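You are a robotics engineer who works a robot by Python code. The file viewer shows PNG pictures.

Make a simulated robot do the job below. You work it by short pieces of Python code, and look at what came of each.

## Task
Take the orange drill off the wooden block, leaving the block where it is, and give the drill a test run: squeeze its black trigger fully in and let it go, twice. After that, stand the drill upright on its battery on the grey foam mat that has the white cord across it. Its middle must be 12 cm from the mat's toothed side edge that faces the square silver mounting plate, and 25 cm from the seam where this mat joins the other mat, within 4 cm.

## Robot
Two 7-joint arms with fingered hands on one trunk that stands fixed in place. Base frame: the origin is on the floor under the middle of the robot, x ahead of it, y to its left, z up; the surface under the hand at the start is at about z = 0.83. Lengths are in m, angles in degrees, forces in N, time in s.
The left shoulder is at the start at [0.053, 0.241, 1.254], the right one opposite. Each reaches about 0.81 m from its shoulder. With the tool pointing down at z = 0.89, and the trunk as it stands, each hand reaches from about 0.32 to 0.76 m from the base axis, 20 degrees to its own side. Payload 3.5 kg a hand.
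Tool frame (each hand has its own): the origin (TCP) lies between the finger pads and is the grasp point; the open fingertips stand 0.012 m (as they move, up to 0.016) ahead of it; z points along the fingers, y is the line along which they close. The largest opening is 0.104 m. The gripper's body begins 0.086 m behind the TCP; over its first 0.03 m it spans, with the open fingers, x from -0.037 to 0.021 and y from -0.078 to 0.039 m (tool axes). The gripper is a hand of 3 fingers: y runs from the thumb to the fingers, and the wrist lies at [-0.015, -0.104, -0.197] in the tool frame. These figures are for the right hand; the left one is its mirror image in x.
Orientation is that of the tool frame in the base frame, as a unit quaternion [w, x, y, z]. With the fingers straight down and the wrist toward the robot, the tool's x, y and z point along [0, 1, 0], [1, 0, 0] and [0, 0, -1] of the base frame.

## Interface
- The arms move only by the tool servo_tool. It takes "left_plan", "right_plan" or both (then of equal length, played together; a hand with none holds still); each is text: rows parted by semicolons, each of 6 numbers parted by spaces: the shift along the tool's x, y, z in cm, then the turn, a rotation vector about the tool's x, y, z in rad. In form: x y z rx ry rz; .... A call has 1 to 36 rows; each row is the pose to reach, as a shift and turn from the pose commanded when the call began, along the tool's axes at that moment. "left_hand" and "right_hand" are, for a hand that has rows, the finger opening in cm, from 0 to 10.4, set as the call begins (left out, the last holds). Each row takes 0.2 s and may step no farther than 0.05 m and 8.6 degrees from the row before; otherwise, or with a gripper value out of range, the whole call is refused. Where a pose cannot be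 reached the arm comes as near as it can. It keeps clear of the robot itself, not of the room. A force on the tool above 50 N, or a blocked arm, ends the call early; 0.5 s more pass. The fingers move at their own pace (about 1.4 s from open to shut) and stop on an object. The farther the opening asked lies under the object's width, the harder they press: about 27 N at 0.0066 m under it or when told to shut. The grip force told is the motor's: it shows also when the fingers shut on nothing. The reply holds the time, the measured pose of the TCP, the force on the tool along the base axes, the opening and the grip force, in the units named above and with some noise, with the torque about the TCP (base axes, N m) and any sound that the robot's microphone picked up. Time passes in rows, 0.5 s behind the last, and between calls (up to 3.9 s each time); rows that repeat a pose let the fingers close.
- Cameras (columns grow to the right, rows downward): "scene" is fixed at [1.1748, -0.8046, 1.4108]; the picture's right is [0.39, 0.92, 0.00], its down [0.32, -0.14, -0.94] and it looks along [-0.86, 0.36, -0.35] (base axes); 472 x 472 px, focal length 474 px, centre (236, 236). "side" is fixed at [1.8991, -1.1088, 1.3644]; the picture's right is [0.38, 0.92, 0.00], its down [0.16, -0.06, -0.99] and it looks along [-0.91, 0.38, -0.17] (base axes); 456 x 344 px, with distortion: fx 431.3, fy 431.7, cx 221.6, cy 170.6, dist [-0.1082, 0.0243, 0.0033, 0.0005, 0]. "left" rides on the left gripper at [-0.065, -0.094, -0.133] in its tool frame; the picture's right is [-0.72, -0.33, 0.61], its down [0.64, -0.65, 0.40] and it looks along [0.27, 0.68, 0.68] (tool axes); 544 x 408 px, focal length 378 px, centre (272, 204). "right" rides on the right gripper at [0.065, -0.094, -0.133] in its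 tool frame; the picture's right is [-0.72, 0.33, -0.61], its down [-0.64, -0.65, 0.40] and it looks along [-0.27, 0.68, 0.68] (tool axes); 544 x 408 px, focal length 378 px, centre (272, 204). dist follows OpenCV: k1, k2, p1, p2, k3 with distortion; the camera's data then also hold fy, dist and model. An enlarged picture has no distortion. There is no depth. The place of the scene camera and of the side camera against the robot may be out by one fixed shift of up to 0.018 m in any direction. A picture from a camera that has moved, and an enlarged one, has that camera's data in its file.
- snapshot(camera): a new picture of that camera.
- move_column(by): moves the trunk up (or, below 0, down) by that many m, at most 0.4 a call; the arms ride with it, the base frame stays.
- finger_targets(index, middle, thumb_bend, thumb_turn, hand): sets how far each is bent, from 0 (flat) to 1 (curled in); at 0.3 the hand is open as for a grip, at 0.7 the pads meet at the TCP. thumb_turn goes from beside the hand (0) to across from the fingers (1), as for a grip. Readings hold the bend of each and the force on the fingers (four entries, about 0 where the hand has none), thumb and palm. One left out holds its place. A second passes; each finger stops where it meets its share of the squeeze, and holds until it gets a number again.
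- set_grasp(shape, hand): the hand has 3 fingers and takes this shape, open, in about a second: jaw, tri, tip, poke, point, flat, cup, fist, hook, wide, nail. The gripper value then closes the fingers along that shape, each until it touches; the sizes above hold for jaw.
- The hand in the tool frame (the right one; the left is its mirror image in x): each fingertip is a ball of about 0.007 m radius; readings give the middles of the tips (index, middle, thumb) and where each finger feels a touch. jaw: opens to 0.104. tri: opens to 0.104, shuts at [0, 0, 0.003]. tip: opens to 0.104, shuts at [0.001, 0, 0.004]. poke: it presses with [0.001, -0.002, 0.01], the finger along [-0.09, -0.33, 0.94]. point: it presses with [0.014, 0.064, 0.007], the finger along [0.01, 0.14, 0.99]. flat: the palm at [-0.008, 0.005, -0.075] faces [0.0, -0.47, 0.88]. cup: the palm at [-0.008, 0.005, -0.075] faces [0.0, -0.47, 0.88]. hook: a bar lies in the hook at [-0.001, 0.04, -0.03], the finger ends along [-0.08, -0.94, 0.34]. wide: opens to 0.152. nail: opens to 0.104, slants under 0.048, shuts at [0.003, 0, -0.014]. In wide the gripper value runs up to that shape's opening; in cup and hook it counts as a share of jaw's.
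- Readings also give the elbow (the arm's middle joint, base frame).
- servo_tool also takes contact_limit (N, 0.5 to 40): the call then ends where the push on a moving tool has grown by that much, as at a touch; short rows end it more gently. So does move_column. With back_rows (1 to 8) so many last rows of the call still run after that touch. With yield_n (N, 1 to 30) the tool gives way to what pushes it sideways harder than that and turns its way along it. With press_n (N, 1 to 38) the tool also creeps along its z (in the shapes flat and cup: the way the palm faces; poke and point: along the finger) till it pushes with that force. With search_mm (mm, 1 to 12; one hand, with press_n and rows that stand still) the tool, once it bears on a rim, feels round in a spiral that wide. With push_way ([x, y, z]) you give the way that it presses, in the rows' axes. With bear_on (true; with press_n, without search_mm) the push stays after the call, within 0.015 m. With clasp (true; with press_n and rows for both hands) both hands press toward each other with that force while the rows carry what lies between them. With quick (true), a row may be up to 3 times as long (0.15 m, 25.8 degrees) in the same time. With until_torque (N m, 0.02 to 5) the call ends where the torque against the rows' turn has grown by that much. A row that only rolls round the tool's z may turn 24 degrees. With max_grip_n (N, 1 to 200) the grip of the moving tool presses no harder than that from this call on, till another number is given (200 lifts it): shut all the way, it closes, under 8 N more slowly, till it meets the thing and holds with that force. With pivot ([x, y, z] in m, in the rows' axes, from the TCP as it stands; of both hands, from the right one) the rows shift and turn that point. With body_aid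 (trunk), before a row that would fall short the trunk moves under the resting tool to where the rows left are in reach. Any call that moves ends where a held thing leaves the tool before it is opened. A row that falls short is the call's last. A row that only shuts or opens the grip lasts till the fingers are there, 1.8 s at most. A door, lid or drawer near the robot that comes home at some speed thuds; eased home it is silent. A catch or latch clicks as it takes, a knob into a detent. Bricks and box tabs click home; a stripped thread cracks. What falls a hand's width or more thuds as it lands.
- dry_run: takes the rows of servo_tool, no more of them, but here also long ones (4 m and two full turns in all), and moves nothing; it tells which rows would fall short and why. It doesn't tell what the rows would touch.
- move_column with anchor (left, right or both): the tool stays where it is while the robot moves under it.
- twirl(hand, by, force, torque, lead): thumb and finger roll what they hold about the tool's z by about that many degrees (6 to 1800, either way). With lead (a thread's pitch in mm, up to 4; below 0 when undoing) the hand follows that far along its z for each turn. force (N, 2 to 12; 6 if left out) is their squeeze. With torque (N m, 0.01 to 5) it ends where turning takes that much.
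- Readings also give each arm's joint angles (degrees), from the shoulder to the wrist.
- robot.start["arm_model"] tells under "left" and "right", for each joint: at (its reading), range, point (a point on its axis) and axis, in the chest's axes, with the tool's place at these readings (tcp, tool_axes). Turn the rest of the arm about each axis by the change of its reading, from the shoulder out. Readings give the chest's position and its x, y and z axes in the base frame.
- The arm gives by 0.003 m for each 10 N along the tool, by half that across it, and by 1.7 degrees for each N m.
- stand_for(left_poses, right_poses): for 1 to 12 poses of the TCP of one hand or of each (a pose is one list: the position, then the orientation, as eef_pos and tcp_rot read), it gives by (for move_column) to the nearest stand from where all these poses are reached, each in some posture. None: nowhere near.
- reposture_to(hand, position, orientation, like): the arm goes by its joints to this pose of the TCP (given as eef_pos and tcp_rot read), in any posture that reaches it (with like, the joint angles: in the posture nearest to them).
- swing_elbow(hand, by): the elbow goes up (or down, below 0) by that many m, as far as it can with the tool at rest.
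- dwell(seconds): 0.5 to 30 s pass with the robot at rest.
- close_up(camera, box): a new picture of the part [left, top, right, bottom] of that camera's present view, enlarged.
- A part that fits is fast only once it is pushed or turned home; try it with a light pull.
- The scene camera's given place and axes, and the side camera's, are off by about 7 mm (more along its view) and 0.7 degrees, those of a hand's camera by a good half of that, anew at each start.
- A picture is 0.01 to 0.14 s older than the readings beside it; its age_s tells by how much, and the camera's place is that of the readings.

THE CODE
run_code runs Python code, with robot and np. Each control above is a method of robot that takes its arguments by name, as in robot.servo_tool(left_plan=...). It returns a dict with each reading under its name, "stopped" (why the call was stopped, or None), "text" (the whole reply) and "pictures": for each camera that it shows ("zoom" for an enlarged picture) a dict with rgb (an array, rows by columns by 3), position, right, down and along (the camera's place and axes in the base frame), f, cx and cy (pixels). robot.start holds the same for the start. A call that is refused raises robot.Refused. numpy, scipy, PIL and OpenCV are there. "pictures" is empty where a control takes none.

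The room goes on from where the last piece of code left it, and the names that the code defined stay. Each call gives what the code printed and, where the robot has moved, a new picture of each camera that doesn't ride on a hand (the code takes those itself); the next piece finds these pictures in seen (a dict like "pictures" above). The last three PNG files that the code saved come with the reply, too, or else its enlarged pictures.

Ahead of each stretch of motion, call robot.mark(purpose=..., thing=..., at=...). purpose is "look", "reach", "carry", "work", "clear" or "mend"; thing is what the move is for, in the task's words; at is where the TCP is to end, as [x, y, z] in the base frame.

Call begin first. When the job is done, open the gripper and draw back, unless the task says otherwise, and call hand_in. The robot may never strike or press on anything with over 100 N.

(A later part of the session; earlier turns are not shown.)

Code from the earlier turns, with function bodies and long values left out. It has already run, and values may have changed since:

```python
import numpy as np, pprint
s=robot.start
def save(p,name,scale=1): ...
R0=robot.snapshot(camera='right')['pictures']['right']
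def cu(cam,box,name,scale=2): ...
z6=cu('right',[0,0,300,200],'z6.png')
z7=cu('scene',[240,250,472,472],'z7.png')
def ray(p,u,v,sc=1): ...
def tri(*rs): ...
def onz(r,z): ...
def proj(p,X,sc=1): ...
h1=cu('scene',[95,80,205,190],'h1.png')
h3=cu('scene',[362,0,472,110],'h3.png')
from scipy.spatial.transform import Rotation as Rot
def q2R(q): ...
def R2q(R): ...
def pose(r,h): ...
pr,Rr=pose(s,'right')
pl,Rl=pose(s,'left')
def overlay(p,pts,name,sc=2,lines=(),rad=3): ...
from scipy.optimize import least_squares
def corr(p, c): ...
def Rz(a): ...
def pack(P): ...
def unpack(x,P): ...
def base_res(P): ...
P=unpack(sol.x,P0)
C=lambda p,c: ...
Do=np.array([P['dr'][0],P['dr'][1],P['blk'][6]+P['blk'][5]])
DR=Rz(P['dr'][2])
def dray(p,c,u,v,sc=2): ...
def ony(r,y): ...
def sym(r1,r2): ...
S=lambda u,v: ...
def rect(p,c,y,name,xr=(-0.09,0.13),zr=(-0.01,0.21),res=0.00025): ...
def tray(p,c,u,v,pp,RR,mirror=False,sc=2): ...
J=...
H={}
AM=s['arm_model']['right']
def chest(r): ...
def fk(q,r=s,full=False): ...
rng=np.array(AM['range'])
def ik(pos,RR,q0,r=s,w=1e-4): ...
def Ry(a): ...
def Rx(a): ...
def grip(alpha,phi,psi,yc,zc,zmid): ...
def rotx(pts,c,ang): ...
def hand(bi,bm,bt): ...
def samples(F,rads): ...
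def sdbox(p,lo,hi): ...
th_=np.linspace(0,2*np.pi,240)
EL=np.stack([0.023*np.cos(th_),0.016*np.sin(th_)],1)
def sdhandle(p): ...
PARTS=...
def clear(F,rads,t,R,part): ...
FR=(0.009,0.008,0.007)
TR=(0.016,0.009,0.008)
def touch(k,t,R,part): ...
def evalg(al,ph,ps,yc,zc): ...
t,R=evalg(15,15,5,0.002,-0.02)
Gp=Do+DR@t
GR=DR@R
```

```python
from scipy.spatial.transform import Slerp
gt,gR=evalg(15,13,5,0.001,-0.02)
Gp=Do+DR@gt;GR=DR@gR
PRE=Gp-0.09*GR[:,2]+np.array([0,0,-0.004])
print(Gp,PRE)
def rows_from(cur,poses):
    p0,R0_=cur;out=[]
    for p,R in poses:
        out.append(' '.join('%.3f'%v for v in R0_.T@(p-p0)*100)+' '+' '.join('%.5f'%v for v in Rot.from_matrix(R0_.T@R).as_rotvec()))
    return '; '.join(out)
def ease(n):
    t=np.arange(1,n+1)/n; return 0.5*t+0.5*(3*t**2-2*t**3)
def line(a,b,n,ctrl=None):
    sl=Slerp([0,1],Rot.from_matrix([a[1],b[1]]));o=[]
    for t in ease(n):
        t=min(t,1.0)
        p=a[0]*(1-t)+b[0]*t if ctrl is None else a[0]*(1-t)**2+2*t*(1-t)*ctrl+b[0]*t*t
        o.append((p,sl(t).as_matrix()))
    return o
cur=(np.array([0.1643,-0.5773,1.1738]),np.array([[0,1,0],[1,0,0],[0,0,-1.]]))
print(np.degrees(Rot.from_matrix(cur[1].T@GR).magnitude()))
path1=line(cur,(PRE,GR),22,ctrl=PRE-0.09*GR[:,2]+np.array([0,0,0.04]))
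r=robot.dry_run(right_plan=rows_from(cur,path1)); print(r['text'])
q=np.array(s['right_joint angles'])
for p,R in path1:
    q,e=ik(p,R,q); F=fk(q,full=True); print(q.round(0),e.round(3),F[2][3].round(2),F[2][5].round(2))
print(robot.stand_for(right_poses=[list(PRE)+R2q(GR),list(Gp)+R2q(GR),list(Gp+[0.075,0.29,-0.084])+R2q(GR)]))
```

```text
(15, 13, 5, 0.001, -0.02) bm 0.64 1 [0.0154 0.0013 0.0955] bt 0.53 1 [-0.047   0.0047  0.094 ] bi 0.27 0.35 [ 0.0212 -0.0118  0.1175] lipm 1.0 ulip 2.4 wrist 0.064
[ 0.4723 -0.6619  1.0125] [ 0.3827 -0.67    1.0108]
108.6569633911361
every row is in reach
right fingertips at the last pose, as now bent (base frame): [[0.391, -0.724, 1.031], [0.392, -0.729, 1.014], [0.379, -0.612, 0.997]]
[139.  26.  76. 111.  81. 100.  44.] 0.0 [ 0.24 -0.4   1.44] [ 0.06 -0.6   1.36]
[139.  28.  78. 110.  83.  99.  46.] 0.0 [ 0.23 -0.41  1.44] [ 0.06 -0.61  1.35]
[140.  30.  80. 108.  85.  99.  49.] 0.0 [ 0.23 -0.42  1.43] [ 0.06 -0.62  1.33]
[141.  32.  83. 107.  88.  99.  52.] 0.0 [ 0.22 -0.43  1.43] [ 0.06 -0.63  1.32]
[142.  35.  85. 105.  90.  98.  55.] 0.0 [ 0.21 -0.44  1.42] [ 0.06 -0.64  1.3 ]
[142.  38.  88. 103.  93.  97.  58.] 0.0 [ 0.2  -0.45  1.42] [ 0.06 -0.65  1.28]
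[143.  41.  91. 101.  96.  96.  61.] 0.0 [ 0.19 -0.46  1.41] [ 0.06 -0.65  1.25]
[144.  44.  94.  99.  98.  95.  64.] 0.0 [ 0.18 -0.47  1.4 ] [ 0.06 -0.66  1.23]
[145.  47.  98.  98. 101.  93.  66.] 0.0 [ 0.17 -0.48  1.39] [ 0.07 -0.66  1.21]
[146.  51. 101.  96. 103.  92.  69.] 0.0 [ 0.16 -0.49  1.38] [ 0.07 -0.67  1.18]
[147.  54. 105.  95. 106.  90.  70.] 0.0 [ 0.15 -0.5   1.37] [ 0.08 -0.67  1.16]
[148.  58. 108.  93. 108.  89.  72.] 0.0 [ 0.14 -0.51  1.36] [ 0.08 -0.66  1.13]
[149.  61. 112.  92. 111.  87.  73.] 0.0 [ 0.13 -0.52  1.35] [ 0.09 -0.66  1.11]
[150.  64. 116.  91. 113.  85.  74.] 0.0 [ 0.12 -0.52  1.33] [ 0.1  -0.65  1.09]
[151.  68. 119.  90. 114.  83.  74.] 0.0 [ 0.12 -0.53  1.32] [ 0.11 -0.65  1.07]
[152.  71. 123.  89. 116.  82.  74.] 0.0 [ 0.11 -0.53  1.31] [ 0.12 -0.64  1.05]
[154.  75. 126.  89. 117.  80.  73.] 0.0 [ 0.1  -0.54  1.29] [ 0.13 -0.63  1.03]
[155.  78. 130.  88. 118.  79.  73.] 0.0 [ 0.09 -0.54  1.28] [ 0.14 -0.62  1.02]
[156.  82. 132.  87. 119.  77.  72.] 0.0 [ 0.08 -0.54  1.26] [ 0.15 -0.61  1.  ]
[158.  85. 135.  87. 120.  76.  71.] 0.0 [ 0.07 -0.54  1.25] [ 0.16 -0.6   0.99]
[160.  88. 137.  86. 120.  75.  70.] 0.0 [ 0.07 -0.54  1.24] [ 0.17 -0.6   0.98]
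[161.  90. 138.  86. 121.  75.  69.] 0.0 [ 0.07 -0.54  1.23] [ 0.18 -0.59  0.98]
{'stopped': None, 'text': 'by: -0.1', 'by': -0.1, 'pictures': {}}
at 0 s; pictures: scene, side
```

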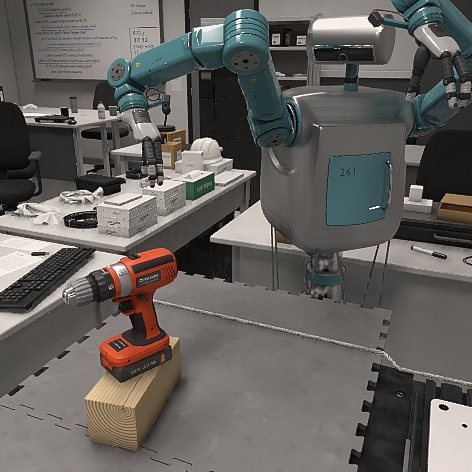

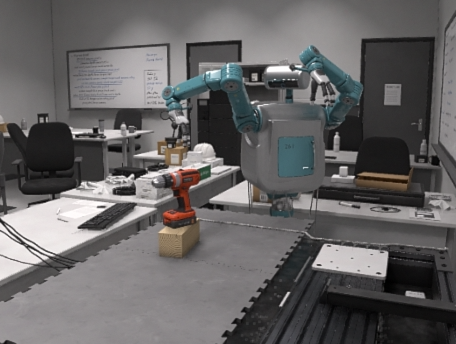

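```python
z0=P['blk'][6]; th=P['teeth'][2]
e1=np.array([np.cos(th),np.sin(th),0]); e2=np.array([np.sin(th),-np.cos(th),0])  # e1 toward seam, e2 into the mat
z6c=C(z6,'right')
se=[onz(ray(z6c,*uv,2),z0) for uv in [(866,223),(887,287),(867,282),(882,326),(899,329),(915,377),(895,373),(909,418),(945,472),(925,467),(975,570),(956,567)]]
ed=[onz(ray(z6c,*uv,2),z0) for uv in [(176,20),(263,45),(335,67),(412,89),(473,107),(541,126),(594,143),(655,160),(701,174),(756,189),(799,202),(866,223),(183,46),(341,91),(479,130),(600,164),(709,195),(805,221)]]
print(np.array(se)@e1); print(np.array(ed)@e2)
s_mid=((np.array(se)@e1).max()+(np.array(se)@e1).min())/2; e_mid=((np.array(ed)@e2)[:12].mean()+(np.array(ed)@e2)[12:].mean())/2
TG=e1*(s_mid-0.25)+e2*(e_mid+0.12)+[0,0,z0]; print('target',TG)
cord=[onz(ray(C(z7,'scene'),*uv,2),z0+0.004) for uv in [(0,326),(300,394),(570,456)]]; print(cord,np.array(cord)@e1-s_mid)
def place(hd):
    Rd=Rz(np.radians(hd)); o=TG-Rd@np.array([0.008,0,0]); return o+Rd@gt,Rd@gR
for hd in (-90,-80,-70,-55,-40,-25):
    p,R=place(hd); q,e=ik(p,R,np.array([10,40,10,80,80,30,50.])); F=fk(q,full=True)
    print(hd,p,q.round(0),e.round(4),F[2][3].round(2),F[2][5].round(2),robot.stand_for(right_poses=[list(p)+R2q(R)])['by'])
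for p in (PRE,Gp,Gp+[0,0,0.05]):
    print(robot.stand_for(right_poses=[list(p)+R2q(GR)])['by'])
    for q0 in ([-20,55,10,90,80,40,50.],[-10,40,20,90,60,20,60.]):
        q,e=ik(p,GR,np.array(q0));print(q.round(0),fk(q,full=True)[2][3])
```

```text
[0.9102 0.9106 0.8959 0.8968 0.9094 0.9099 0.8953 0.8952 0.9096 0.8956
 0.9085 0.8952]
[-0.2239 -0.2242 -0.2237 -0.2241 -0.2241 -0.2247 -0.2238 -0.2244 -0.2241
 -0.2249 -0.2247 -0.2236 -0.2103 -0.2101 -0.2102 -0.2104 -0.2103 -0.2113]
target [ 0.531  -0.3921  0.8307]
[array([ 0.2652, -0.4065,  0.8347]), array([ 0.3932, -0.2832,  0.8347]), array([ 0.4967, -0.1845,  0.8347])] [-0.428  -0.4245 -0.4209]
-90 [ 0.5515 -0.3703  0.9287] [11. -3.  1. 77. 72. 52.  3.] 0.0001 [ 0.11 -0.23  0.96] [ 0.38 -0.23  0.89] -0.1
-80 [ 0.5474 -0.3671  0.9287] [ 6.  3. -1. 83. 75. 43.  5.] 0.0001 [ 0.08 -0.25  0.95] [ 0.36 -0.25  0.89] 0.0
-70 [ 0.5428 -0.3646  0.9287] [ 2.  9. -2. 87. 77. 35. 11.] 0.0001 [ 0.06 -0.29  0.95] [ 0.34 -0.29  0.89] 0.0
-55 [ 0.5353 -0.3625  0.9287] [-2. 23. -6. 88. 72. 28. 28.] 0.0 [ 0.05 -0.35  0.97] [ 0.32 -0.34  0.89] 0.0
-40 [ 0.5275 -0.3624  0.9287] [  0.  40. -19.  84.  63.  31.  56.] 0.0 [ 0.06 -0.43  1.02] [ 0.31 -0.4   0.89] 0.0
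-25 [ 0.5199 -0.3643  0.9287] [ 10.  52. -35.  75.  47.  40.  84.] 0.0001 [ 0.09 -0.47  1.06] [ 0.32 -0.45  0.89] -0.1
0.0
[-38.  53.  23.  86.  84.  35.  59.] [-0.047  -0.4878  1.11  ]
[-29.  41.  32.  86.  62.  21.  68.] [-0.0503 -0.4492  1.06  ]
-0.1
[-14.  54.   9.  78.  90.  30.  48.] [ 0.0236 -0.4878  1.081 ]
[-8. 40. 24. 78. 62. 15. 58.] [ 0.0282 -0.4446  1.0312]
0.0
[-23.  61.  15.  87. 107.  30.  37.] [ 0.0112 -0.5074  1.1163]
[-15.  48.  24.  87. 100.  16.  29.] [ 0.0109 -0.4729  1.0639]
at 0 s; pictures: scene, side
```

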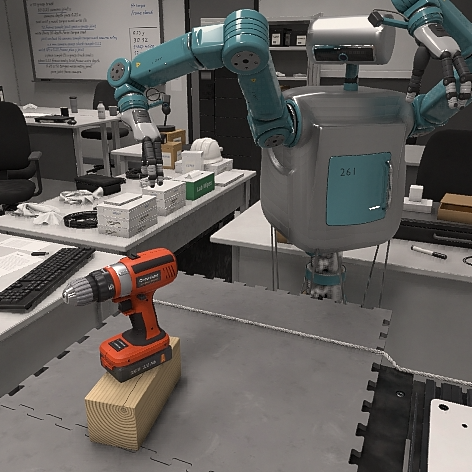

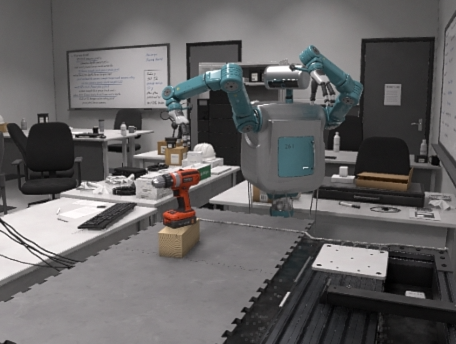

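```python
qs=np.array(s['right_joint angles'])
def sim(qa,qb):
    pa,pb=fk(qa)[0],fk(qb)[0];u=(pb-pa)/np.linalg.norm(pb-pa)
    for t in np.linspace(0,1,11):
        F=fk(qa*(1-t)+qb*t,full=True); d=F[0]-pa
        print('%.1f'%t,F[0].round(3),'dev %.3f'%np.linalg.norm(d-(d@u)*u),'wrist',F[2][5].round(2),'elb',F[2][3].round(2),'drill',(DR.T@(F[0]-Do)).round(2))
for back,q0 in [(0.09,[-38,55,20,86,84,35,59.]),(0.09,[-20,30,50,86,20,20,90.]),(0.15,[-38,55,20,86,84,35,59.])]:
    q,e=ik(Gp-back*GR[:,2],GR,np.array(q0));print(q.round(0));sim(qs,q)
r=robot.dry_run(right_plan=rows_from(cur,path1+line((PRE,GR),(Gp,GR),3)+line((Gp,GR),(Gp+[0,0,0.05],GR),2)+line((Gp+[0,0,0.05],GR),place(-55),9,ctrl=np.array([0.53,-0.37,1.07])))); print(r['text'])
```

```text
[-39.  53.  23.  87.  86.  35.  58.]
0.0 [ 0.165 -0.577  1.174] dev 0.000 wrist [ 0.06 -0.59  1.37] elb [ 0.24 -0.39  1.44] drill [-0.2  -0.24  0.26]
0.1 [ 0.091 -0.614  1.162] dev 0.074 wrist [ 0.08 -0.6   1.38] elb [ 0.28 -0.4   1.37] drill [-0.19 -0.32  0.25]
0.2 [ 0.025 -0.645  1.194] dev 0.124 wrist [ 0.11 -0.6   1.4 ] elb [ 0.3  -0.41  1.3 ] drill [-0.18 -0.39  0.28]
0.3 [-0.01 -0.67  1.26] dev 0.154 wrist [ 0.15 -0.6   1.4 ] elb [ 0.29 -0.43  1.23] drill [-0.17 -0.44  0.35]
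0.4 [ 0.001 -0.688  1.34 ] dev 0.183 wrist [ 0.2  -0.6   1.38] elb [ 0.27 -0.44  1.16] drill [-0.15 -0.43  0.43]
0.5 [ 0.061 -0.698  1.406] dev 0.225 wrist [ 0.25 -0.6   1.34] elb [ 0.22 -0.45  1.11] drill [-0.12 -0.38  0.49]
0.6 [ 0.158 -0.702  1.432] dev 0.266 wrist [ 0.29 -0.6   1.28] elb [ 0.17 -0.46  1.07] drill [-0.08 -0.29  0.52]
0.7 [ 0.269 -0.7    1.402] dev 0.279 wrist [ 0.3  -0.59  1.21] elb [ 0.11 -0.47  1.06] drill [-0.05 -0.18  0.49]
0.8 [ 0.362 -0.693  1.312] dev 0.243 wrist [ 0.29 -0.59  1.12] elb [ 0.05 -0.47  1.06] drill [-0.02 -0.09  0.4 ]
0.9 [ 0.407 -0.682  1.173] dev 0.147 wrist [ 0.25 -0.59  1.04] elb [-0.01 -0.48  1.08] drill [-0.02 -0.05  0.26]
1.0 [ 0.383 -0.67   1.015] dev 0.000 wrist [ 0.18 -0.59  0.98] elb [-0.05 -0.49  1.11] drill [-0.04 -0.07  0.1 ]
[-22.  32.  40.  87.  23.  13.  96.]
0.0 [ 0.165 -0.577  1.174] dev 0.000 wrist [ 0.06 -0.59  1.37] elb [ 0.24 -0.39  1.44] drill [-0.2  -0.24  0.26]
0.1 [ 0.09  -0.597  1.16 ] dev 0.065 wrist [ 0.09 -0.6   1.38] elb [ 0.28 -0.39  1.38] drill [-0.2  -0.32  0.25]
0.2 [ 0.023 -0.614  1.191] dev 0.103 wrist [ 0.13 -0.6   1.39] elb [ 0.31 -0.4   1.32] drill [-0.21 -0.39  0.28]
0.3 [-0.013 -0.63   1.256] dev 0.119 wrist [ 0.17 -0.6   1.38] elb [ 0.31 -0.4   1.24] drill [-0.21 -0.43  0.34]
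0.4 [-0.003 -0.643  1.334] dev 0.140 wrist [ 0.22 -0.6   1.35] elb [ 0.3  -0.4   1.18] drill [-0.19 -0.42  0.42]
0.5 [ 0.056 -0.653  1.4  ] dev 0.186 wrist [ 0.26 -0.6   1.31] elb [ 0.27 -0.4   1.11] drill [-0.16 -0.37  0.49]
0.6 [ 0.153 -0.661  1.427] dev 0.236 wrist [ 0.28 -0.6   1.25] elb [ 0.22 -0.41  1.06] drill [-0.12 -0.28  0.51]
0.7 [ 0.263 -0.665  1.397] dev 0.259 wrist [ 0.29 -0.6   1.19] elb [ 0.16 -0.41  1.03] drill [-0.08 -0.18  0.48]
0.8 [ 0.356 -0.668  1.309] dev 0.230 wrist [ 0.28 -0.6   1.11] elb [ 0.09 -0.41  1.01] drill [-0.05 -0.09  0.39]
0.9 [ 0.403 -0.669  1.172] dev 0.141 wrist [ 0.24 -0.59  1.04] elb [ 0.03 -0.42  1.01] drill [-0.03 -0.05  0.26]
1.0 [ 0.383 -0.67   1.015] dev 0.000 wrist [ 0.18 -0.59  0.98] elb [-0.04 -0.42  1.03] drill [-0.04 -0.07  0.1 ]
[-53.  50.  31.  90.  80.  39.  67.]
0.0 [ 0.165 -0.577  1.174] dev 0.000 wrist [ 0.06 -0.59  1.37] elb [ 0.24 -0.39  1.44] drill [-0.2  -0.24  0.26]
0.1 [ 0.092 -0.609  1.158] dev 0.077 wrist [ 0.08 -0.6   1.38] elb [ 0.28 -0.4   1.37] drill [-0.19 -0.32  0.24]
0.2 [ 0.026 -0.636  1.185] dev 0.132 wrist [ 0.12 -0.6   1.39] elb [ 0.3  -0.41  1.29] drill [-0.19 -0.39  0.27]
0.3 [-0.01  -0.658  1.246] dev 0.161 wrist [ 0.16 -0.6   1.38] elb [ 0.29 -0.42  1.21] drill [-0.18 -0.43  0.33]
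0.4 [-0.003 -0.675  1.32 ] dev 0.179 wrist [ 0.21 -0.6   1.35] elb [ 0.26 -0.43  1.14] drill [-0.16 -0.43  0.41]
0.5 [ 0.05  -0.686  1.382] dev 0.202 wrist [ 0.25 -0.6   1.31] elb [ 0.21 -0.44  1.09] drill [-0.13 -0.38  0.47]
0.6 [ 0.139 -0.692  1.406] dev 0.231 wrist [ 0.27 -0.6   1.25] elb [ 0.14 -0.45  1.05] drill [-0.1  -0.3   0.49]
0.7 [ 0.24  -0.693  1.376] dev 0.242 wrist [ 0.28 -0.6   1.18] elb [ 0.07 -0.46  1.04] drill [-0.06 -0.21  0.46]
0.8 [ 0.322 -0.69   1.29 ] dev 0.214 wrist [ 0.25 -0.6   1.1 ] elb [ 0.01 -0.47  1.06] drill [-0.04 -0.13  0.38]
0.9 [ 0.356 -0.684  1.161] dev 0.132 wrist [ 0.2  -0.6   1.03] elb [-0.05 -0.48  1.09] drill [-0.03 -0.1   0.25]
1.0 [ 0.323 -0.675  1.016] dev 0.000 wrist [ 0.12 -0.6   0.98] elb [-0.09 -0.48  1.14] drill [-0.05 -0.12  0.1 ]
right hand would fall short: row 24, 25, 26, 27, 28, 29, 30, 31, 32, 33, 34, 35, 36 (row 24: joint 1, 3 at its end (1 is at the shoulder); short by 0.003 m and 0.0 degrees; another posture of the arm reaches the last pose; with body_aid the robot looks for a place from which the rows are in reach)
right fingertips at the last pose, as now bent (base frame): [[0.558, -0.412, 0.949], [0.56, -0.417, 0.932], [0.517, -0.308, 0.915]]
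at 0 s; pictures: scene, side
```

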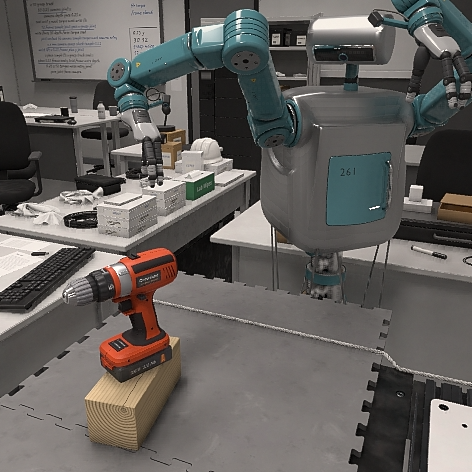

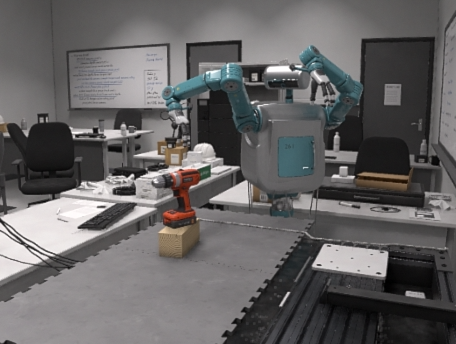

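```python
PRE=Gp-0.13*GR[:,2]+np.array([0,0,0.0])
q,e=ik(PRE,GR,np.array([-38,48,25,88,72,32,68.]));print(q.round(0),e)
robot.mark(purpose='reach',thing='orange drill',at=[round(float(v),3) for v in PRE])
try:
    r=robot.reposture_to(hand='right',position=[float(v) for v in PRE],orientation=[float(v) for v in R2q(GR)],like=[float(v) for v in q])
    print(r['text']); rA=r
    RA=robot.snapshot(camera='right')['pictures']['right']; save(RA,'RA.png',2)
    print(PRE,R2q(GR))
except robot.Refused as ex: print('refused',ex)
```

```text
[-44.  46.  32.  89.  73.  31.  66.] 1.0042730965306731e-05
refused it found no way there; nothing moved
at 0 s; pictures: scene, side
```

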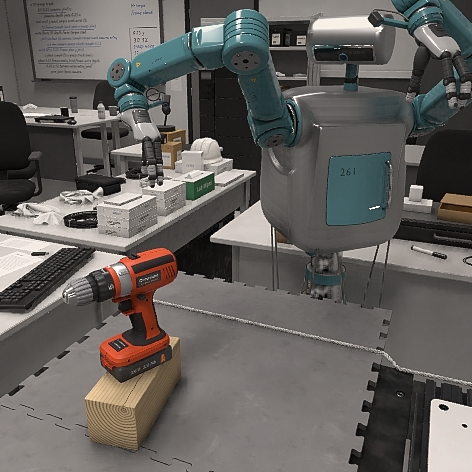

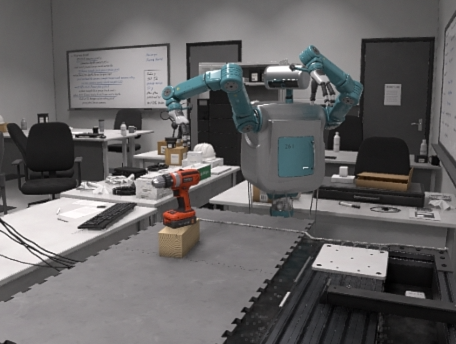

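```python
def dev(qa,qb,n=15):
    pa,pb=fk(qa)[0],fk(qb)[0];L=np.linalg.norm(pb-pa);u=(pb-pa)/L;m=0;zm=9
    for t in np.linspace(0,1,n):
        p=fk(qa*(1-t)+qb*t)[0];d=p-pa;a=np.clip(d@u,0,L);m=max(m,np.linalg.norm(d-a*u));zm=min(zm,p[2])
    return m,zm
def ik1(pos,RR,q0,q1):
    def f(q):
        p,R=fk(np.r_[q1,q]); return np.r_[(p-pos)*10,Rot.from_matrix(R@RR.T).as_rotvec()]
    o=least_squares(f,np.clip(q0[1:],rng[1:,0]+.1,rng[1:,1]-.1),bounds=(rng[1:,0],rng[1:,1])); return np.r_[q1,o.x],np.linalg.norm(o.fun)
def family(pos,RR,q0,n=60,step=4):
    out=[];q=ik(pos,RR,np.array(q0,float))[0];prev=None
    for i in range(n):
        Jm=np.zeros((6,7));F=fk(q,full=True)
        for j in range(7): Jm[:3,j]=np.cross(F[3][j],F[0]-F[2][j]);Jm[3:,j]=F[3][j]
        nv=np.linalg.svd(Jm)[2][-1]
        if (prev is None and nv[1]<0) or (prev is not None and nv@prev<0): nv=-nv
        prev=nv;q,e=ik(pos,RR,q+nv*step*3)
        if e>1e-3:break
        out.append(q)
    return out
for back,up in [(0.13,0),(0.09,0.0),(0.09,0.05),(0.10,0.10)]:
    print('---',back,up)
    for q in family(Gp-back*GR[:,2]+[0,0,up],GR,[-20,25,50,88,10,12,110],n=22)[::2]:
        print(q.round(0),np.round(dev(qs,q),3),fk(q,full=True)[2][3].round(2))
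```

```text
--- 0.13 0
[-28.  30.  44.  89.  18.  15. 104.] [0.251 1.016] [-0.07 -0.41  1.03]
[-32.  34.  41.  89.  36.  17.  90.] [0.253 1.016] [-0.07 -0.42  1.05]
[-36.  38.  37.  89.  54.  22.  77.] [0.257 1.016] [-0.08 -0.44  1.07]
[-43.  45.  33.  89.  71.  30.  67.] [0.264 1.016] [-0.08 -0.46  1.1 ]
[-51.  55.  27.  89.  86.  42.  63.] [0.273 1.016] [-0.07 -0.49  1.14]
[-61.  66.  22.  89.  98.  55.  64.] [0.283 1.016] [-0.04 -0.52  1.18]
[-66.  70.  22.  89. 102.  60.  65.] [0.286 1.016] [-0.03 -0.53  1.2 ]
[-66.  70.  22.  89. 102.  60.  65.] [0.286 1.016] [-0.03 -0.53  1.2 ]
[-66.  70.  22.  89. 102.  60.  65.] [0.286 1.016] [-0.03 -0.53  1.2 ]
[-66.  70.  22.  89. 102.  60.  65.] [0.286 1.016] [-0.03 -0.53  1.2 ]
[-66.  70.  22.  89. 102.  60.  65.] [0.286 1.016] [-0.03 -0.53  1.2 ]
--- 0.09 0.0
[-21.  31.  41.  87.  17.  12. 102.] [0.267 1.015] [-0.04 -0.41  1.02]
[-24.  34.  38.  87.  35.  14.  87.] [0.267 1.015] [-0.04 -0.42  1.03]
[-27.  38.  35.  87.  53.  17.  73.] [0.271 1.015] [-0.05 -0.44  1.05]
[-32.  44.  30.  87.  71.  24.  62.] [0.277 1.015] [-0.05 -0.46  1.08]
[-40.  54.  23.  87.  86.  36.  58.] [0.287 1.015] [-0.05 -0.49  1.11]
[-48.  65.  16.  87.  98.  49.  59.] [0.298 1.015] [-0.03 -0.52  1.16]
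[-57.  77.  11.  87. 109.  62.  63.] [0.309 1.015] [ 0.01 -0.54  1.2 ]
[-66.  85.  12.  87. 116.  69.  66.] [0.314 1.015] [ 0.04 -0.54  1.22]
[-66.  85.  12.  87. 116.  69.  66.] [0.314 1.015] [ 0.04 -0.54  1.22]
[-66.  85.  12.  87. 116.  69.  66.] [0.314 1.015] [ 0.04 -0.54  1.22]
[-66.  85.  12.  87. 116.  69.  66.] [0.314 1.015] [ 0.04 -0.54  1.22]
--- 0.09 0.05
[-24.  33.  45.  95.  19.   4. 103.] [0.281 1.065] [-0.05 -0.42  1.03]
[-25.  34.  44.  95.  36.   5.  86.] [0.278 1.065] [-0.05 -0.43  1.04]
[-27.  36.  43.  95.  54.   6.  70.] [0.277 1.065] [-0.05 -0.43  1.05]
[-31.  39.  42.  95.  72.  10.  56.] [0.279 1.065] [-0.06 -0.44  1.06]
[-39.  46.  38.  95.  87.  20.  49.] [0.286 1.065] [-0.07 -0.47  1.1 ]
[-51.  56.  34.  95.  98.  34.  50.] [0.295 1.065] [-0.06 -0.5   1.15]
[-65.  66.  35.  95. 106.  47.  54.] [0.305 1.065] [-0.04 -0.52  1.2 ]
[-66.  67.  35.  95. 106.  47.  55.] [0.305 1.065] [-0.04 -0.52  1.2 ]
[-66.  67.  35.  95. 106.  47.  55.] [0.305 1.065] [-0.04 -0.52  1.2 ]
[-66.  67.  35.  95. 106.  47.  55.] [0.305 1.065] [-0.04 -0.52  1.2 ]
[-66.  67.  35.  95. 106.  47.  55.] [0.305 1.065] [-0.04 -0.52  1.2 ]
--- 0.1 0.1
[-30.  36.  51. 103.   6.  -3. 122.] [0.298 1.115] [-0.07 -0.44  1.06]
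[-31.  37.  51. 103. -11.  -3. 139.] [0.303 1.115] [-0.07 -0.44  1.06]
[-32.  37.  51. 103. -28.  -3. 156.] [0.308 1.115] [-0.07 -0.44  1.06]
[-33.  38.  50. 103. -43.  -3. 172.] [0.313 1.115] [-0.07 -0.44  1.07]
[-33.  38.  50. 103. -43.  -3. 172.] [0.313 1.115] [-0.07 -0.44  1.07]
[-33.  38.  50. 103. -43.  -3. 172.] [0.313 1.115] [-0.07 -0.44  1.07]
[-33.  38.  50. 103. -43.  -3. 172.] [0.313 1.115] [-0.07 -0.44  1.07]
[-33.  38.  50. 103. -43.  -3. 172.] [0.313 1.115] [-0.07 -0.44  1.07]
[-33.  38.  50. 103. -43.  -3. 172.] [0.313 1.115] [-0.07 -0.44  1.07]
[-33.  38.  50. 103. -43.  -3. 172.] [0.313 1.115] [-0.07 -0.44  1.07]
[-33.  38.  50. 103. -43.  -3. 172.] [0.313 1.115] [-0.07 -0.44  1.07]
at 0 s; pictures: none, as the robot has not moved
```

```python
def jac(q):
    Jm=np.zeros((6,7));F=fk(q,full=True)
    for j in range(7): Jm[:3,j]=np.cross(F[3][j],F[0]-F[2][j]);Jm[3:,j]=F[3][j]
    return Jm,F
def follow(q,poses):
    q=np.array(q,float);out=[]
    for p,R in poses:
        for it in range(4):
            Jm,F=jac(q);e=np.r_[p-F[0],Rot.from_matrix(R@F[1].T).as_rotvec()]
            q=np.clip(q+np.degrees(Jm.T@np.linalg.solve(Jm@Jm.T+1e-5*np.eye(6),e)),rng[:,0],rng[:,1])
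        out.append(q.copy())
    return out
PRE=Gp-0.10*GR[:,2]+np.array([0,0,-0.002])
def leg(qa,qb,n=9):
    Fs=[fk(qa*(1-t)+qb*t) for t in np.linspace(0,1,n)]
    L=sum(np.linalg.norm(Fs[i+1][0]-Fs[i][0]) for i in range(n-1))
    A=sum(Rot.from_matrix(Fs[i+1][1]@Fs[i][1].T).magnitude() for i in range(n-1))
    return L,A,Fs
from scipy.optimize import minimize
def cost(q,q1):
    q=np.r_[q1,q];L,A,Fs=leg(qs,q);p,R=Fs[-1]
    c=L+np.linalg.norm(p-PRE)+0.1*(A+Rot.from_matrix(R@GR.T).magnitude())
    for F in Fs:
        d=DR.T@(F[0]-Do); c+=20*max(0,d[1]+0.13)**2*10+200*max(0,1.04-F[0][2])**2
    c+=1e-3*np.sum(np.maximum(0,np.abs(q-rng.mean(1))-(np.ptp(rng,axis=1)/2-8))**2)+1e-4*max(0,q[1]-55)**2
    return c
cands={}
for q1 in (80,60,40,20,0):
    o=minimize(cost,np.array([45,30,95,90,90,50.]),args=(q1,),method='BFGS',options=dict(maxiter=60,eps=1e-3))
    q=np.r_[q1,o.x];L,A,Fs=leg(qs,q);F=fk(q,full=True);cands[q1]=q
    qq=follow(q,line(Fs[-1],(PRE,GR),14))
    print(q.round(0),'cost %.3f L %.3f A %.0f'%(o.fun,L,np.degrees(A)),'dev',np.round(dev(qs,q),3),F[0].round(3),'rest %.0f'%np.degrees(Rot.from_matrix(F[1]@GR.T).magnitude()),'elb',F[2][3].round(2),'end',qq[-1].round(0),fk(qq[-1],full=True)[2][3].round(2))
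```

```text
[ 80.  11.  82. 127. 147. 107.  95.] cost 0.515 L 0.155 A 39 dev [0.021 1.09 ] [ 0.28  -0.611  1.09 ] rest 90 elb [ 0.33 -0.33  1.18] end [ 95.  50. 147.  87. 164. 103. 105.] [ 0.23 -0.48  1.23]
[ 60.  33.  80. 101. 155. 114.  80.] cost 0.668 L 0.193 A 26 dev [0.027 1.051] [ 0.209 -0.704  1.051] rest 119 elb [ 0.25 -0.43  1.12] end [ 95.  50. 147.  87. 164. 103. 105.] [ 0.24 -0.48  1.23]
[ 40. -15.  58. 133. 114.  68.  41.] cost 0.789 L 0.129 A 106 dev [0.04  1.099] [ 0.191 -0.608  1.099] rest 152 elb [ 0.24 -0.19  1.02] end [-29.  38.  35.  87.  53.  19.  74.] [-0.06 -0.44  1.05]
[ 20. -15.  53. 128.  97.  63.  51.] cost 0.844 L 0.142 A 133 dev [0.049 1.099] [ 0.151 -0.6    1.099] rest 128 elb [ 0.15 -0.18  0.97] end [-30.  39.  34.  87.  56.  20.  72.] [-0.06 -0.44  1.06]
[  0. -11.  51. 137. 121.  62.  44.] cost 0.887 L 0.166 A 143 dev [0.059 1.095] [ 0.129 -0.618  1.095] rest 120 elb [ 0.04 -0.21  0.95] end [-32.  41.  33.  87.  62.  22.  69.] [-0.06 -0.45  1.06]
at 0 s; pictures: none, as the robot has not moved
```

```python
for back in (0.12,):
    PRE=Gp-back*GR[:,2]+np.array([0,0,-0.002])
    pth=line(cur,(PRE,GR),22,ctrl=PRE-0.09*GR[:,2]+np.array([0,0,0.04]))
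    qq=follow(qs,pth)
    fam=family(PRE,GR,[-20,25,50,88,10,12,110],n=12)[::3]
    for k in (8,10,12,14,16,18,21):
        print(k,qq[k].round(0),pth[k][0].round(2))
        for q in fam:
            L,A,Fs=leg(qq[k],q,15); print('    ',q.round(0),np.round(dev(qq[k],q),3),'L %.2f A %.0f'%(L,np.degrees(A)),'lat %.3f'%max((DR.T@(F[0]-Do))[1] for F in Fs))
# pure servo paths bulging forward
for ctrl in ([0.45,-0.55,1.15],[0.4,-0.5,1.1],[0.35,-0.45,1.05],[0.5,-0.6,1.15],[0.3,-0.4,1.0]):
    PRE=Gp-0.08*GR[:,2]
    pth=line(cur,(PRE,GR),24,ctrl=np.array(ctrl))+line((PRE,GR),(Gp,GR),4)+line((Gp,GR),place(-60),10,ctrl=np.array([0.5,-0.5,1.15]))
    qq=follow(qs,pth); print(ctrl,qq[23].round(0),qq[27].round(0),qq[-1].round(0))
```

```text
8 [146.  49.  95.  97. 100.  96.  66.] [ 0.24 -0.64  1.09]
     [-26.  31.  43.  88.  18.  15. 103.] [0.393 1.014] L 1.32 A 316 lat -0.080
     [-32.  36.  38.  88.  45.  19.  82.] [0.397 1.014] L 1.33 A 312 lat -0.082
     [-40.  45.  31.  88.  71.  29.  66.] [0.41  1.014] L 1.36 A 310 lat -0.078
     [-53.  60.  23.  88.  92.  47.  62.] [0.435 1.014] L 1.45 A 310 lat -0.068
10 [149.  56. 101.  94. 105.  93.  70.] [ 0.26 -0.65  1.07]
     [-26.  31.  43.  88.  18.  15. 103.] [0.437 1.01 ] L 1.42 A 324 lat -0.082
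     [-32.  36.  38.  88.  45.  19.  82.] [0.442 1.011] L 1.43 A 321 lat -0.083
     [-40.  45.  31.  88.  71.  29.  66.] [0.457 1.014] L 1.47 A 320 lat -0.079
     [-53.  60.  23.  88.  92.  47.  62.] [0.484 1.014] L 1.57 A 320 lat -0.067
12 [151.  62. 107.  92. 109.  90.  73.] [ 0.28 -0.66  1.06]
     [-26.  31.  43.  88.  18.  15. 103.] [0.481 0.977] L 1.53 A 332 lat -0.085
     [-32.  36.  38.  88.  45.  19.  82.] [0.488 0.979] L 1.54 A 330 lat -0.085
     [-40.  45.  31.  88.  71.  29.  66.] [0.504 0.982] L 1.59 A 329 lat -0.080
     [-53.  60.  23.  88.  92.  47.  62.] [0.534 0.984] L 1.69 A 329 lat -0.066
14 [153.  68. 113.  91. 113.  87.  75.] [ 0.3  -0.67  1.04]
     [-26.  31.  43.  88.  18.  15. 103.] [0.525 0.948] L 1.63 A 340 lat -0.087
     [-32.  36.  38.  88.  45.  19.  82.] [0.532 0.949] L 1.65 A 339 lat -0.087
     [-40.  45.  31.  88.  71.  29.  66.] [0.55  0.951] L 1.71 A 338 lat -0.080
     [-53.  60.  23.  88.  92.  47.  62.] [0.582 0.953] L 1.82 A 338 lat -0.064
16 [156.  75. 119.  90. 117.  85.  76.] [ 0.32 -0.67  1.03]
     [-26.  31.  43.  88.  18.  15. 103.] [0.564 0.922] L 1.73 A 348 lat -0.089
     [-32.  36.  38.  88.  45.  19.  82.] [0.573 0.923] L 1.75 A 347 lat -0.088
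     [-40.  45.  31.  88.  71.  29.  66.] [0.593 0.924] L 1.82 A 346 lat -0.080
     [-53.  60.  23.  88.  92.  47.  62.] [0.627 0.925] L 1.94 A 346 lat -0.063
18 [159.  80. 124.  89. 120.  83.  75.] [ 0.34 -0.67  1.02]
     [-26.  31.  43.  88.  18.  15. 103.] [0.599 0.901] L 1.82 A 354 lat -0.090
     [-32.  36.  38.  88.  45.  19.  82.] [0.609 0.901] L 1.85 A 353 lat -0.089
     [-40.  45.  31.  88.  71.  29.  66.] [0.631 0.901] L 1.92 A 353 lat -0.080
     [-53.  60.  23.  88.  92.  47.  62.] [0.666 0.901] L 2.04 A 353 lat -0.061
21 [162.  87. 129.  88. 123.  81.  73.] [ 0.35 -0.67  1.01]
     [-26.  31.  43.  88.  18.  15. 103.] [0.637 0.874] L 1.92 A 361 lat -0.092
     [-32.  36.  38.  88.  45.  19.  82.] [0.648 0.877] L 1.95 A 361 lat -0.089
     [-40.  45.  31.  88.  71.  29.  66.] [0.672 0.877] L 2.03 A 361 lat -0.079
     [-53.  60.  23.  88.  92.  47.  62.] [0.709 0.875] L 2.16 A 360 lat -0.059
[0.45, -0.55, 1.15] [153.  90. 147.  86. 121.  73.  68.] [170. 103. 147.  79. 114.  54.  56.] [170. 141. 147.  94.  99.  51.  16.]
[0.4, -0.5, 1.1] [154.  90. 147.  86. 121.  73.  68.] [170. 103. 147.  79. 114.  54.  56.] [170. 141. 147.  94.  99.  51.  16.]
[0.35, -0.45, 1.05] [154.  90. 147.  86. 121.  73.  68.] [170. 103. 147.  79. 114.  54.  56.] [170. 141. 147.  94.  99.  51.  16.]
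[0.5, -0.6, 1.15] [153.  90. 147.  86. 121.  73.  68.] [170. 103. 147.  79. 114.  54.  56.] [170. 141. 147.  94.  99.  51.  16.]
[0.3, -0.4, 1.0] [154.  90. 147.  86. 121.  73.  68.] [170. 103. 147.  79. 114.  54.  56.] [170. 141. 147.  94.  99.  51.  16.]
at 0 s; pictures: none, as the robot has not moved
```

```python
PRE=Gp-0.10*GR[:,2]+np.array([0,0,-0.002])
AX=np.array(AM['axis']);AX/=np.linalg.norm(AX,axis=1)[:,None];PT=np.array(AM['point']);AT=np.array(AM['at']);cp_,cR_=chest(s)
def fkv(Q):
    n=len(Q);R=np.tile(np.eye(3),(n,1,1));t=np.zeros((n,3));pts=[]
    for i in range(7):
        pts.append(R@PT[i]+t)
        Ri=Rot.from_rotvec(np.outer(np.radians(Q[:,i]-AT[i]),AX[i])).as_matrix()
        t=t+np.einsum('nij,nj->ni',R,PT[i]-Ri@PT[i]);R=R@Ri
    return cp_+(R@np.array(AM['tcp'])+t)@cR_.T, cR_@R@np.array(AM['tool_axes']).T, cp_+pts[3]@cR_.T, cp_+pts[5]@cR_.T
def ang(A,B): return np.arccos(np.clip((np.einsum('...ij,...ij->...',A,B)-1)/2,-1,1))
T9=np.linspace(0,1,10)[:,None]
def cost2(x,q1,wa=0.15,info=False):
    q=np.r_[q1,x];p,R,el,wr=fkv(qs*(1-T9)+q*T9)
    L=np.linalg.norm(np.diff(p,axis=0),axis=1).sum();A=ang(R[1:],R[:-1]).sum()
    L2=np.linalg.norm(p[-1]-PRE);A2=ang(R[-1],GR)
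    d=(p-Do)@DR
    c=L+L2+wa*(A+A2)+200*np.sum(np.maximum(0,d[:,1]+0.14)**2)+200*np.sum(np.maximum(0,1.04-p[:,2])**2)
    c+=1e-3*np.sum(np.maximum(0,np.abs(q-rng.mean(1))-(np.ptp(rng,axis=1)/2-10))**2)+1e-3*max(0,5-q[1])**2
    if info: return q.round(0),'c %.3f L %.2f+%.2f A %.0f+%.0f'%(c,L,L2,np.degrees(A),np.degrees(A2)),p[-1].round(3),el[-1].round(2)
    return c
rs=np.random.RandomState(0);best={}
for q1 in (70,55,40,25,10):
    res=[]
    for k in range(6):
        x0=np.array([rs.uniform(5,60),rs.uniform(-20,80),rs.uniform(80,130),rs.uniform(20,150),rs.uniform(0,100),rs.uniform(20,150)])
        o=minimize(cost2,x0,args=(q1,),method='BFGS',options=dict(maxiter=120,eps=1e-3,gtol=1e-6));res.append((o.fun,o.x))
    res.sort(key=lambda a:a[0]);x=res[0][1];q=np.r_[q1,x];best[q1]=q
    qq=follow(q,line(fk(q),(PRE,GR),16))
    print(*cost2(x,q1,info=True),np.round(dev(qs,q),3),'end',qq[-1].round(0),[round(a[0],2) for a in res])
```

```text
[ 70.  19.  83. 110. 155. 106. 111.] c 0.632 L 0.21+0.08 A 41+86 [ 0.299 -0.653  1.05 ] [ 0.3  -0.37  1.14] [0.034 1.05 ] end [ 95.  50. 147.  87. 164. 103. 105.] [np.float64(0.63), np.float64(0.63), np.float64(0.63), np.float64(0.63), np.float64(0.63), np.float64(0.99)]
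[ 55.  13.  71. 122. 155. 106. 134.] c 0.681 L 0.19+0.11 A 57+89 [ 0.282 -0.63   1.064] [ 0.28 -0.34  1.08] [0.035 1.064] end [ 95.  50. 147.  87. 164. 103. 105.] [np.float64(0.68), np.float64(0.68), np.float64(0.68), np.float64(0.68), np.float64(0.97), np.float64(0.97)]
[ 40.  11.  63. 133. 155. 106. 158.] c 0.734 L 0.16+0.14 A 76+87 [ 0.259 -0.611  1.07 ] [ 0.23 -0.32  1.02] [0.035 1.07 ] end [ 95.  50. 147.  87. 164. 103. 105.] [np.float64(0.73), np.float64(0.73), np.float64(1.0), np.float64(1.0), np.float64(1.0), np.float64(1.0)]
[ 25.   6.  53. 135. 140. 104.  19.] c 1.034 L 0.16+0.20 A 116+144 [ 0.192 -0.632  1.08 ] [ 0.17 -0.3   0.98] [0.048 1.08 ] end [-34.  44.  31.  87.  70.  26.  64.] [np.float64(1.03), np.float64(1.03), np.float64(1.03), np.float64(1.03), np.float64(1.03), np.float64(1.03)]
[ 10.  17.  55. 135. 155. 105. 163.] c 0.900 L 0.18+0.20 A 83+115 [ 0.184 -0.62   1.04 ] [ 0.09 -0.35  0.97] [0.046 1.04 ] end [ 95.  50. 147.  87. 164. 103. 105.] [np.float64(0.9), np.float64(1.08), np.float64(1.08), np.float64(1.08), np.float64(1.08), np.float64(1.08)]
at 0 s; pictures: none, as the robot has not moved
```

```python
sols=[]
for k in range(150):
    q0=rs.uniform(rng[:,0],rng[:,1]);q0[0]=rs.uniform(-60,90);q0[1]=rs.uniform(-10,70)
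    q,e=ik(PRE,GR,q0,w=1e-5)
    if e<1e-3 and q[0]<80: sols.append(q)
T15=np.linspace(0,1,15)[:,None]
def legv(qa,qb):
    p,R,el,wr=fkv(qa*(1-T15)+qb*T15);L=np.linalg.norm(p[-1]-p[0]);u=(p[-1]-p[0])/L;d=p-p[0];a=np.clip(d@u,0,L)
    return np.linalg.norm(np.diff(p,axis=0),axis=1).sum(),np.degrees(ang(R[1:],R[:-1]).sum()),np.linalg.norm(d-a[:,None]*u,axis=1).max(),p[:,2].min(),((p-Do)@DR)[:,1].max()
sols.sort(key=lambda q:legv(qs,q)[2])
for q in sols[:40:2]: print(q.round(0),np.round(legv(qs,q),3),fk(q,full=True)[2][3].round(2))
def cost3(q,qe,wa=0.15,info=False):
    Q=np.vstack([qs*(1-T9)+q*T9,(q*(1-T9)+qe*T9)[1:]]);p,R,el,wr=fkv(Q)
    L=np.linalg.norm(np.diff(p,axis=0),axis=1).sum();A=ang(R[1:],R[:-1]).sum();Le=np.linalg.norm(np.diff(el,axis=0),axis=1).sum()
    d=(p-Do)@DR
    c=L+wa*A+0.2*Le+200*np.sum(np.maximum(0,d[:,1]+0.075)**2)+200*np.sum(np.maximum(0,1.0-p[:,2])**2)
    c+=1e-3*np.sum(np.maximum(0,np.abs(q-rng.mean(1))-(np.ptp(rng,axis=1)/2-8))**2)+1e-3*max(0,8-q[1])**2
    if info: return q.round(0),'c %.3f L %.2f A %.0f'%(c,L,np.degrees(A)),p[9].round(3),el[9].round(2)
    return c
for qe0 in ([-32,44,30,87,71,24,62],[-20,25,45,87,0,12,120],[-10,15,55,87,140,-22,-30]):
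    qe=ik(PRE,GR,np.array(qe0,float))[0];res=[]
    for k in range(6):
        x0=np.clip((qs+qe)/2+rs.randn(7)*30,rng[:,0],rng[:,1])
        o=minimize(cost3,x0,args=(qe,),method='BFGS',options=dict(maxiter=150,eps=1e-3,gtol=1e-6));res.append((o.fun,o.x))
    res.sort(key=lambda a:a[0]);q=res[0][1]
    print('end',qe.round(0),*cost3(q,qe,info=True),np.round(legv(qs,q),2),np.round(legv(q,qe),2),'servo end',follow(q,line(fk(q),(PRE,GR),18))[-1].round(0))
```

```text
[  40.    9.  102.   87. -118.   73.  164.] [  0.962 317.461   0.218   1.013  -0.066] [ 0.22 -0.32  1.01]
[  78.   31.  139.   87. -164.  102.  130.] [  1.001 321.992   0.221   1.013  -0.076] [ 0.28 -0.41  1.16]
[  19.    9.   82.   87. -100.   52.  172.] [  0.99  314.06    0.23    1.013  -0.053] [ 0.13 -0.31  0.97]
[ 40.   9. 102.  87.  62. -73. -16.] [  0.788 257.298   0.253   1.013  -0.076] [ 0.21 -0.32  1.01]
[ 41.  10. 104.  87.  61. -74. -17.] [  0.786 257.252   0.253   1.013  -0.076] [ 0.22 -0.32  1.01]
[ 50.  12. 112.  87.  52. -83. -22.] [  0.782 257.148   0.254   1.013  -0.076] [ 0.25 -0.33  1.04]
[ 19.   9.  82.  87.  80. -52.  -8.] [  0.807 258.097   0.255   1.013  -0.076] [ 0.13 -0.31  0.97]
[ 12.  10.  75.  87.  87. -45.  -7.] [  0.817 258.379   0.257   1.013  -0.076] [ 0.1  -0.32  0.97]
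[  8.  11.  71.  87.  91. -40.  -7.] [  0.823 258.524   0.259   1.013  -0.076] [ 0.08 -0.33  0.96]
[  78.   31.  139.   87.   16. -102.  -50.] [  0.772 261.004   0.262   1.013  -0.076] [ 0.28 -0.41  1.16]
[-22.  30.  42.  87.  11.  13. 107.] [  1.048 287.355   0.262   1.013  -0.052] [-0.04 -0.41  1.02]
[-23.  31.  41.  87.  19.  13. 100.] [  1.042 285.253   0.262   1.013  -0.053] [-0.05 -0.41  1.03]
[  2.  14.  65.  87.  99. -33.  -8.] [  0.834 258.63    0.263   1.013  -0.076] [ 0.05 -0.34  0.97]
[-24.  33.  40.  87.  28.  14.  93.] [  1.037 283.107   0.263   1.013  -0.054] [-0.05 -0.42  1.03]
[-25.  33.  39.  87.  30.  14.  92.] [  1.035 282.631   0.263   1.013  -0.055] [-0.05 -0.42  1.03]
[-19.  27.  45.  87. -14.  13. 128.] [  1.067 294.238   0.263   1.013  -0.047] [-0.03 -0.4   1.01]
[-18.  27.  46.  87. -16.  13. 129.] [  1.068 294.798   0.263   1.013  -0.046] [-0.03 -0.4   1.01]
[-17.  26.  47.  87. -25.  14. 137.] [  1.073 297.231   0.263   1.013  -0.045] [-0.03 -0.39  1.  ]
[-15.  24.  49.  87. -37.  15. 146.] [  1.078 300.439   0.264   1.013  -0.043] [-0.02 -0.38  1.  ]
[-16.  25.  48.  87. -30.  14. 141.] [  1.076 298.7     0.264   1.013  -0.044] [-0.02 -0.39  1.  ]
end [-35.  44.  30.  87.  70.  26.  64.] [28.  7. 43. 88. 71. 87. 62.] c 1.402 L 0.53 A 267 [ 0.221 -0.629  1.129] [ 0.19 -0.3   0.99] [  0.23 143.97   0.07   1.13  -0.2 ] [  0.3  122.93   0.09   1.01  -0.08] servo end [-33.  42.  32.  87.  65.  23.  67.]
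end [-20.  29.  44.  87.  -2.  13. 118.] [43.  7. 64. 54. 31. 90. 86.] c 1.386 L 0.50 A 279 [ 0.277 -0.628  1.093] [ 0.24 -0.31  1.03] [  0.26 164.04   0.06   1.09  -0.15] [  0.24 114.96   0.08   1.01  -0.08] servo end [-23.  31.  41.  87.  17.  13. 102.]
end [-13.  23.  50.  87. 137. -16. -29.] [ 31.   7.  47. 121. 117.  94.  21.] c 1.330 L 0.50 A 259 [ 0.204 -0.654  1.109] [ 0.2 -0.3  1. ] [  0.18 122.12   0.06   1.11  -0.23] [  0.32 136.72   0.11   1.01  -0.08] servo end [-36.  47.  29.  87.  75.  29.  62.]
at 0 s; pictures: none, as the robot has not moved
```

```python
qm=np.array([26,10,43,90,72,85,60.]); pm,Rm=fk(qm); print(pm,Rm,np.round(legv(qs,qm),3))
HP=np.array([[0,0.074,0],[0,-0.068,0],[0,0.06,0.012],[0,-0.06,0.012],[0.065,-0.094,-0.133],[-0.015,-0.104,-0.197],[0,0.04,-0.08],[-0.015,-0.05,-0.125]])
def drillclear(p,R):
    w=(p+HP@R.T-Do)@DR
    return min(sdbox(w,[-0.08,-0.03,0.135],[0.112,0.03,0.2]).min(),sdbox(w,[-0.055,-0.038,0],[0.055,0.038,0.055]).min(),sdbox(w,[-0.042,-0.017,0],[0.026,0.017,0.14]).min())
print([round(drillclear(*fk(qs*(1-t)+qm*t)),2) for t in np.linspace(0,1,11)])
pth=line((pm,Rm),(PRE,GR),20,ctrl=np.array([0.27,-0.70,1.04]))
print([round(drillclear(*a),2) for a in pth]); print(follow(qm,pth)[-1].round(0))
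assert legv(qs,qm)[2]<0.1
robot.mark(purpose='reach',thing='orange drill',at=[round(float(v),3) for v in PRE])
try:
    r=robot.reposture_to(hand='right',position=[float(v) for v in pm],orientation=[float(v) for v in R2q(Rm)],like=[float(v) for v in qm])
    print(r['text']); rM=r
except robot.Refused as ex: print('refused',ex)
```

```text
[ 0.2103 -0.644   1.1439] [[-0.6716 -0.618  -0.4088]
 [ 0.7256 -0.4367 -0.5317]
 [ 0.15   -0.6537  0.7417]] [  0.232 147.135   0.083   1.144  -0.22 ]
[np.float64(0.18), np.float64(0.19), np.float64(0.22), np.float64(0.23), np.float64(0.22), np.float64(0.21), np.float64(0.2), np.float64(0.18), np.float64(0.13), np.float64(0.1), np.float64(0.11)]
[np.float64(0.11), np.float64(0.12), np.float64(0.12), np.float64(0.13), np.float64(0.12), np.float64(0.11), np.float64(0.1), np.float64(0.1), np.float64(0.09), np.float64(0.08), np.float64(0.08), np.float64(0.07), np.float64(0.06), np.float64(0.06), np.float64(0.06), np.float64(0.05), np.float64(0.05), np.float64(0.05), np.float64(0.05), np.float64(0.05)]
[-33.  42.  32.  87.  65.  23.  67.]
refused it found no way there; nothing moved
at 0 s; pictures: scene, side
```

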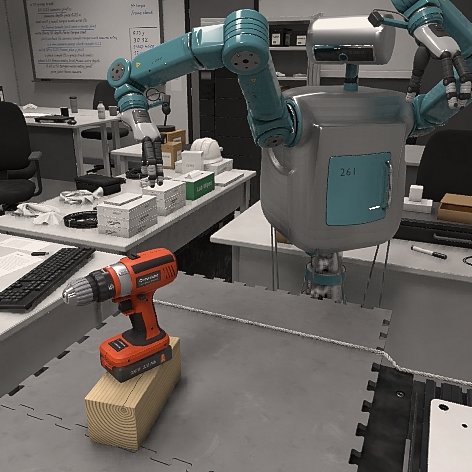

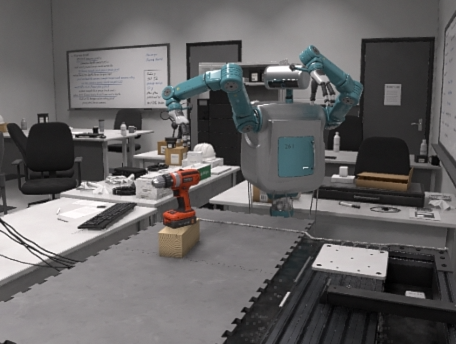

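```python
print(robot.stand_for(right_poses=[list(pm)+R2q(Rm)])['text'])
leg1=[fk(qs*(1-t)+qm*t) for t in np.linspace(0,1,15)[1:]]
leg2=line((pm,Rm),(PRE,GR),10,ctrl=np.array([0.27,-0.70,1.04]))
rest=line((PRE,GR),(Gp,GR),2)+line((Gp,GR),(Gp+[0,0,0.05],GR),1)+line((Gp+[0,0,0.05],GR),place(-60),6,ctrl=np.array([0.53,-0.37,1.07]))
print(robot.dry_run(right_plan=rows_from(cur,leg1+leg2+rest))['text'])
for q in follow(qs,leg1+leg2+rest)[::2]: print(q.round(0))
```

```text
by: 0.0
right hand would fall short: row 18, 19, 26, 27, 28, 29, 30, 31, 32, 33 (row 18: joint 1, 6 at its end (1 is at the shoulder); short by 0.004 m and 60.0 degrees; another posture of the arm reaches the last pose; with body_aid the robot looks for a place from which the rows are in reach)
right fingertips at the last pose, as now bent (base frame): [[0.556, -0.415, 0.949], [0.558, -0.419, 0.932], [0.525, -0.307, 0.915]]
[133.  22.  73. 111.  77.  96.  44.]
[122.  18.  71. 108.  73.  89.  48.]
[109.  14.  70. 104.  68.  83.  52.]
[ 96.  10.  69. 101.  63.  77.  57.]
[82.  6. 69. 98. 58. 72. 61.]
[68.  2. 68. 95. 52. 68. 66.]
[53. -2. 68. 92. 47. 65. 71.]
[40. -4. 67. 89. 43. 61. 75.]
[25. -2. 64. 86. 38. 52. 80.]
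[ 8.  3. 57. 83. 31. 42. 84.]
[-7. 13. 49. 84. 25. 29. 89.]
[-20.  26.  43.  87.  23.  17.  95.]
[-14.  33.  36.  83.  22.  10.  94.]
[-5. 35. 35. 87. 21. -1. 91.]
[  0.  11.  32. 107.   9. -11.  82.]
[  1.  -5.  23. 104.   0.  -2.  75.]
[ 2. -4. 20. 89.  0. 13. 75.]
at 0 s; pictures: scene, side
```

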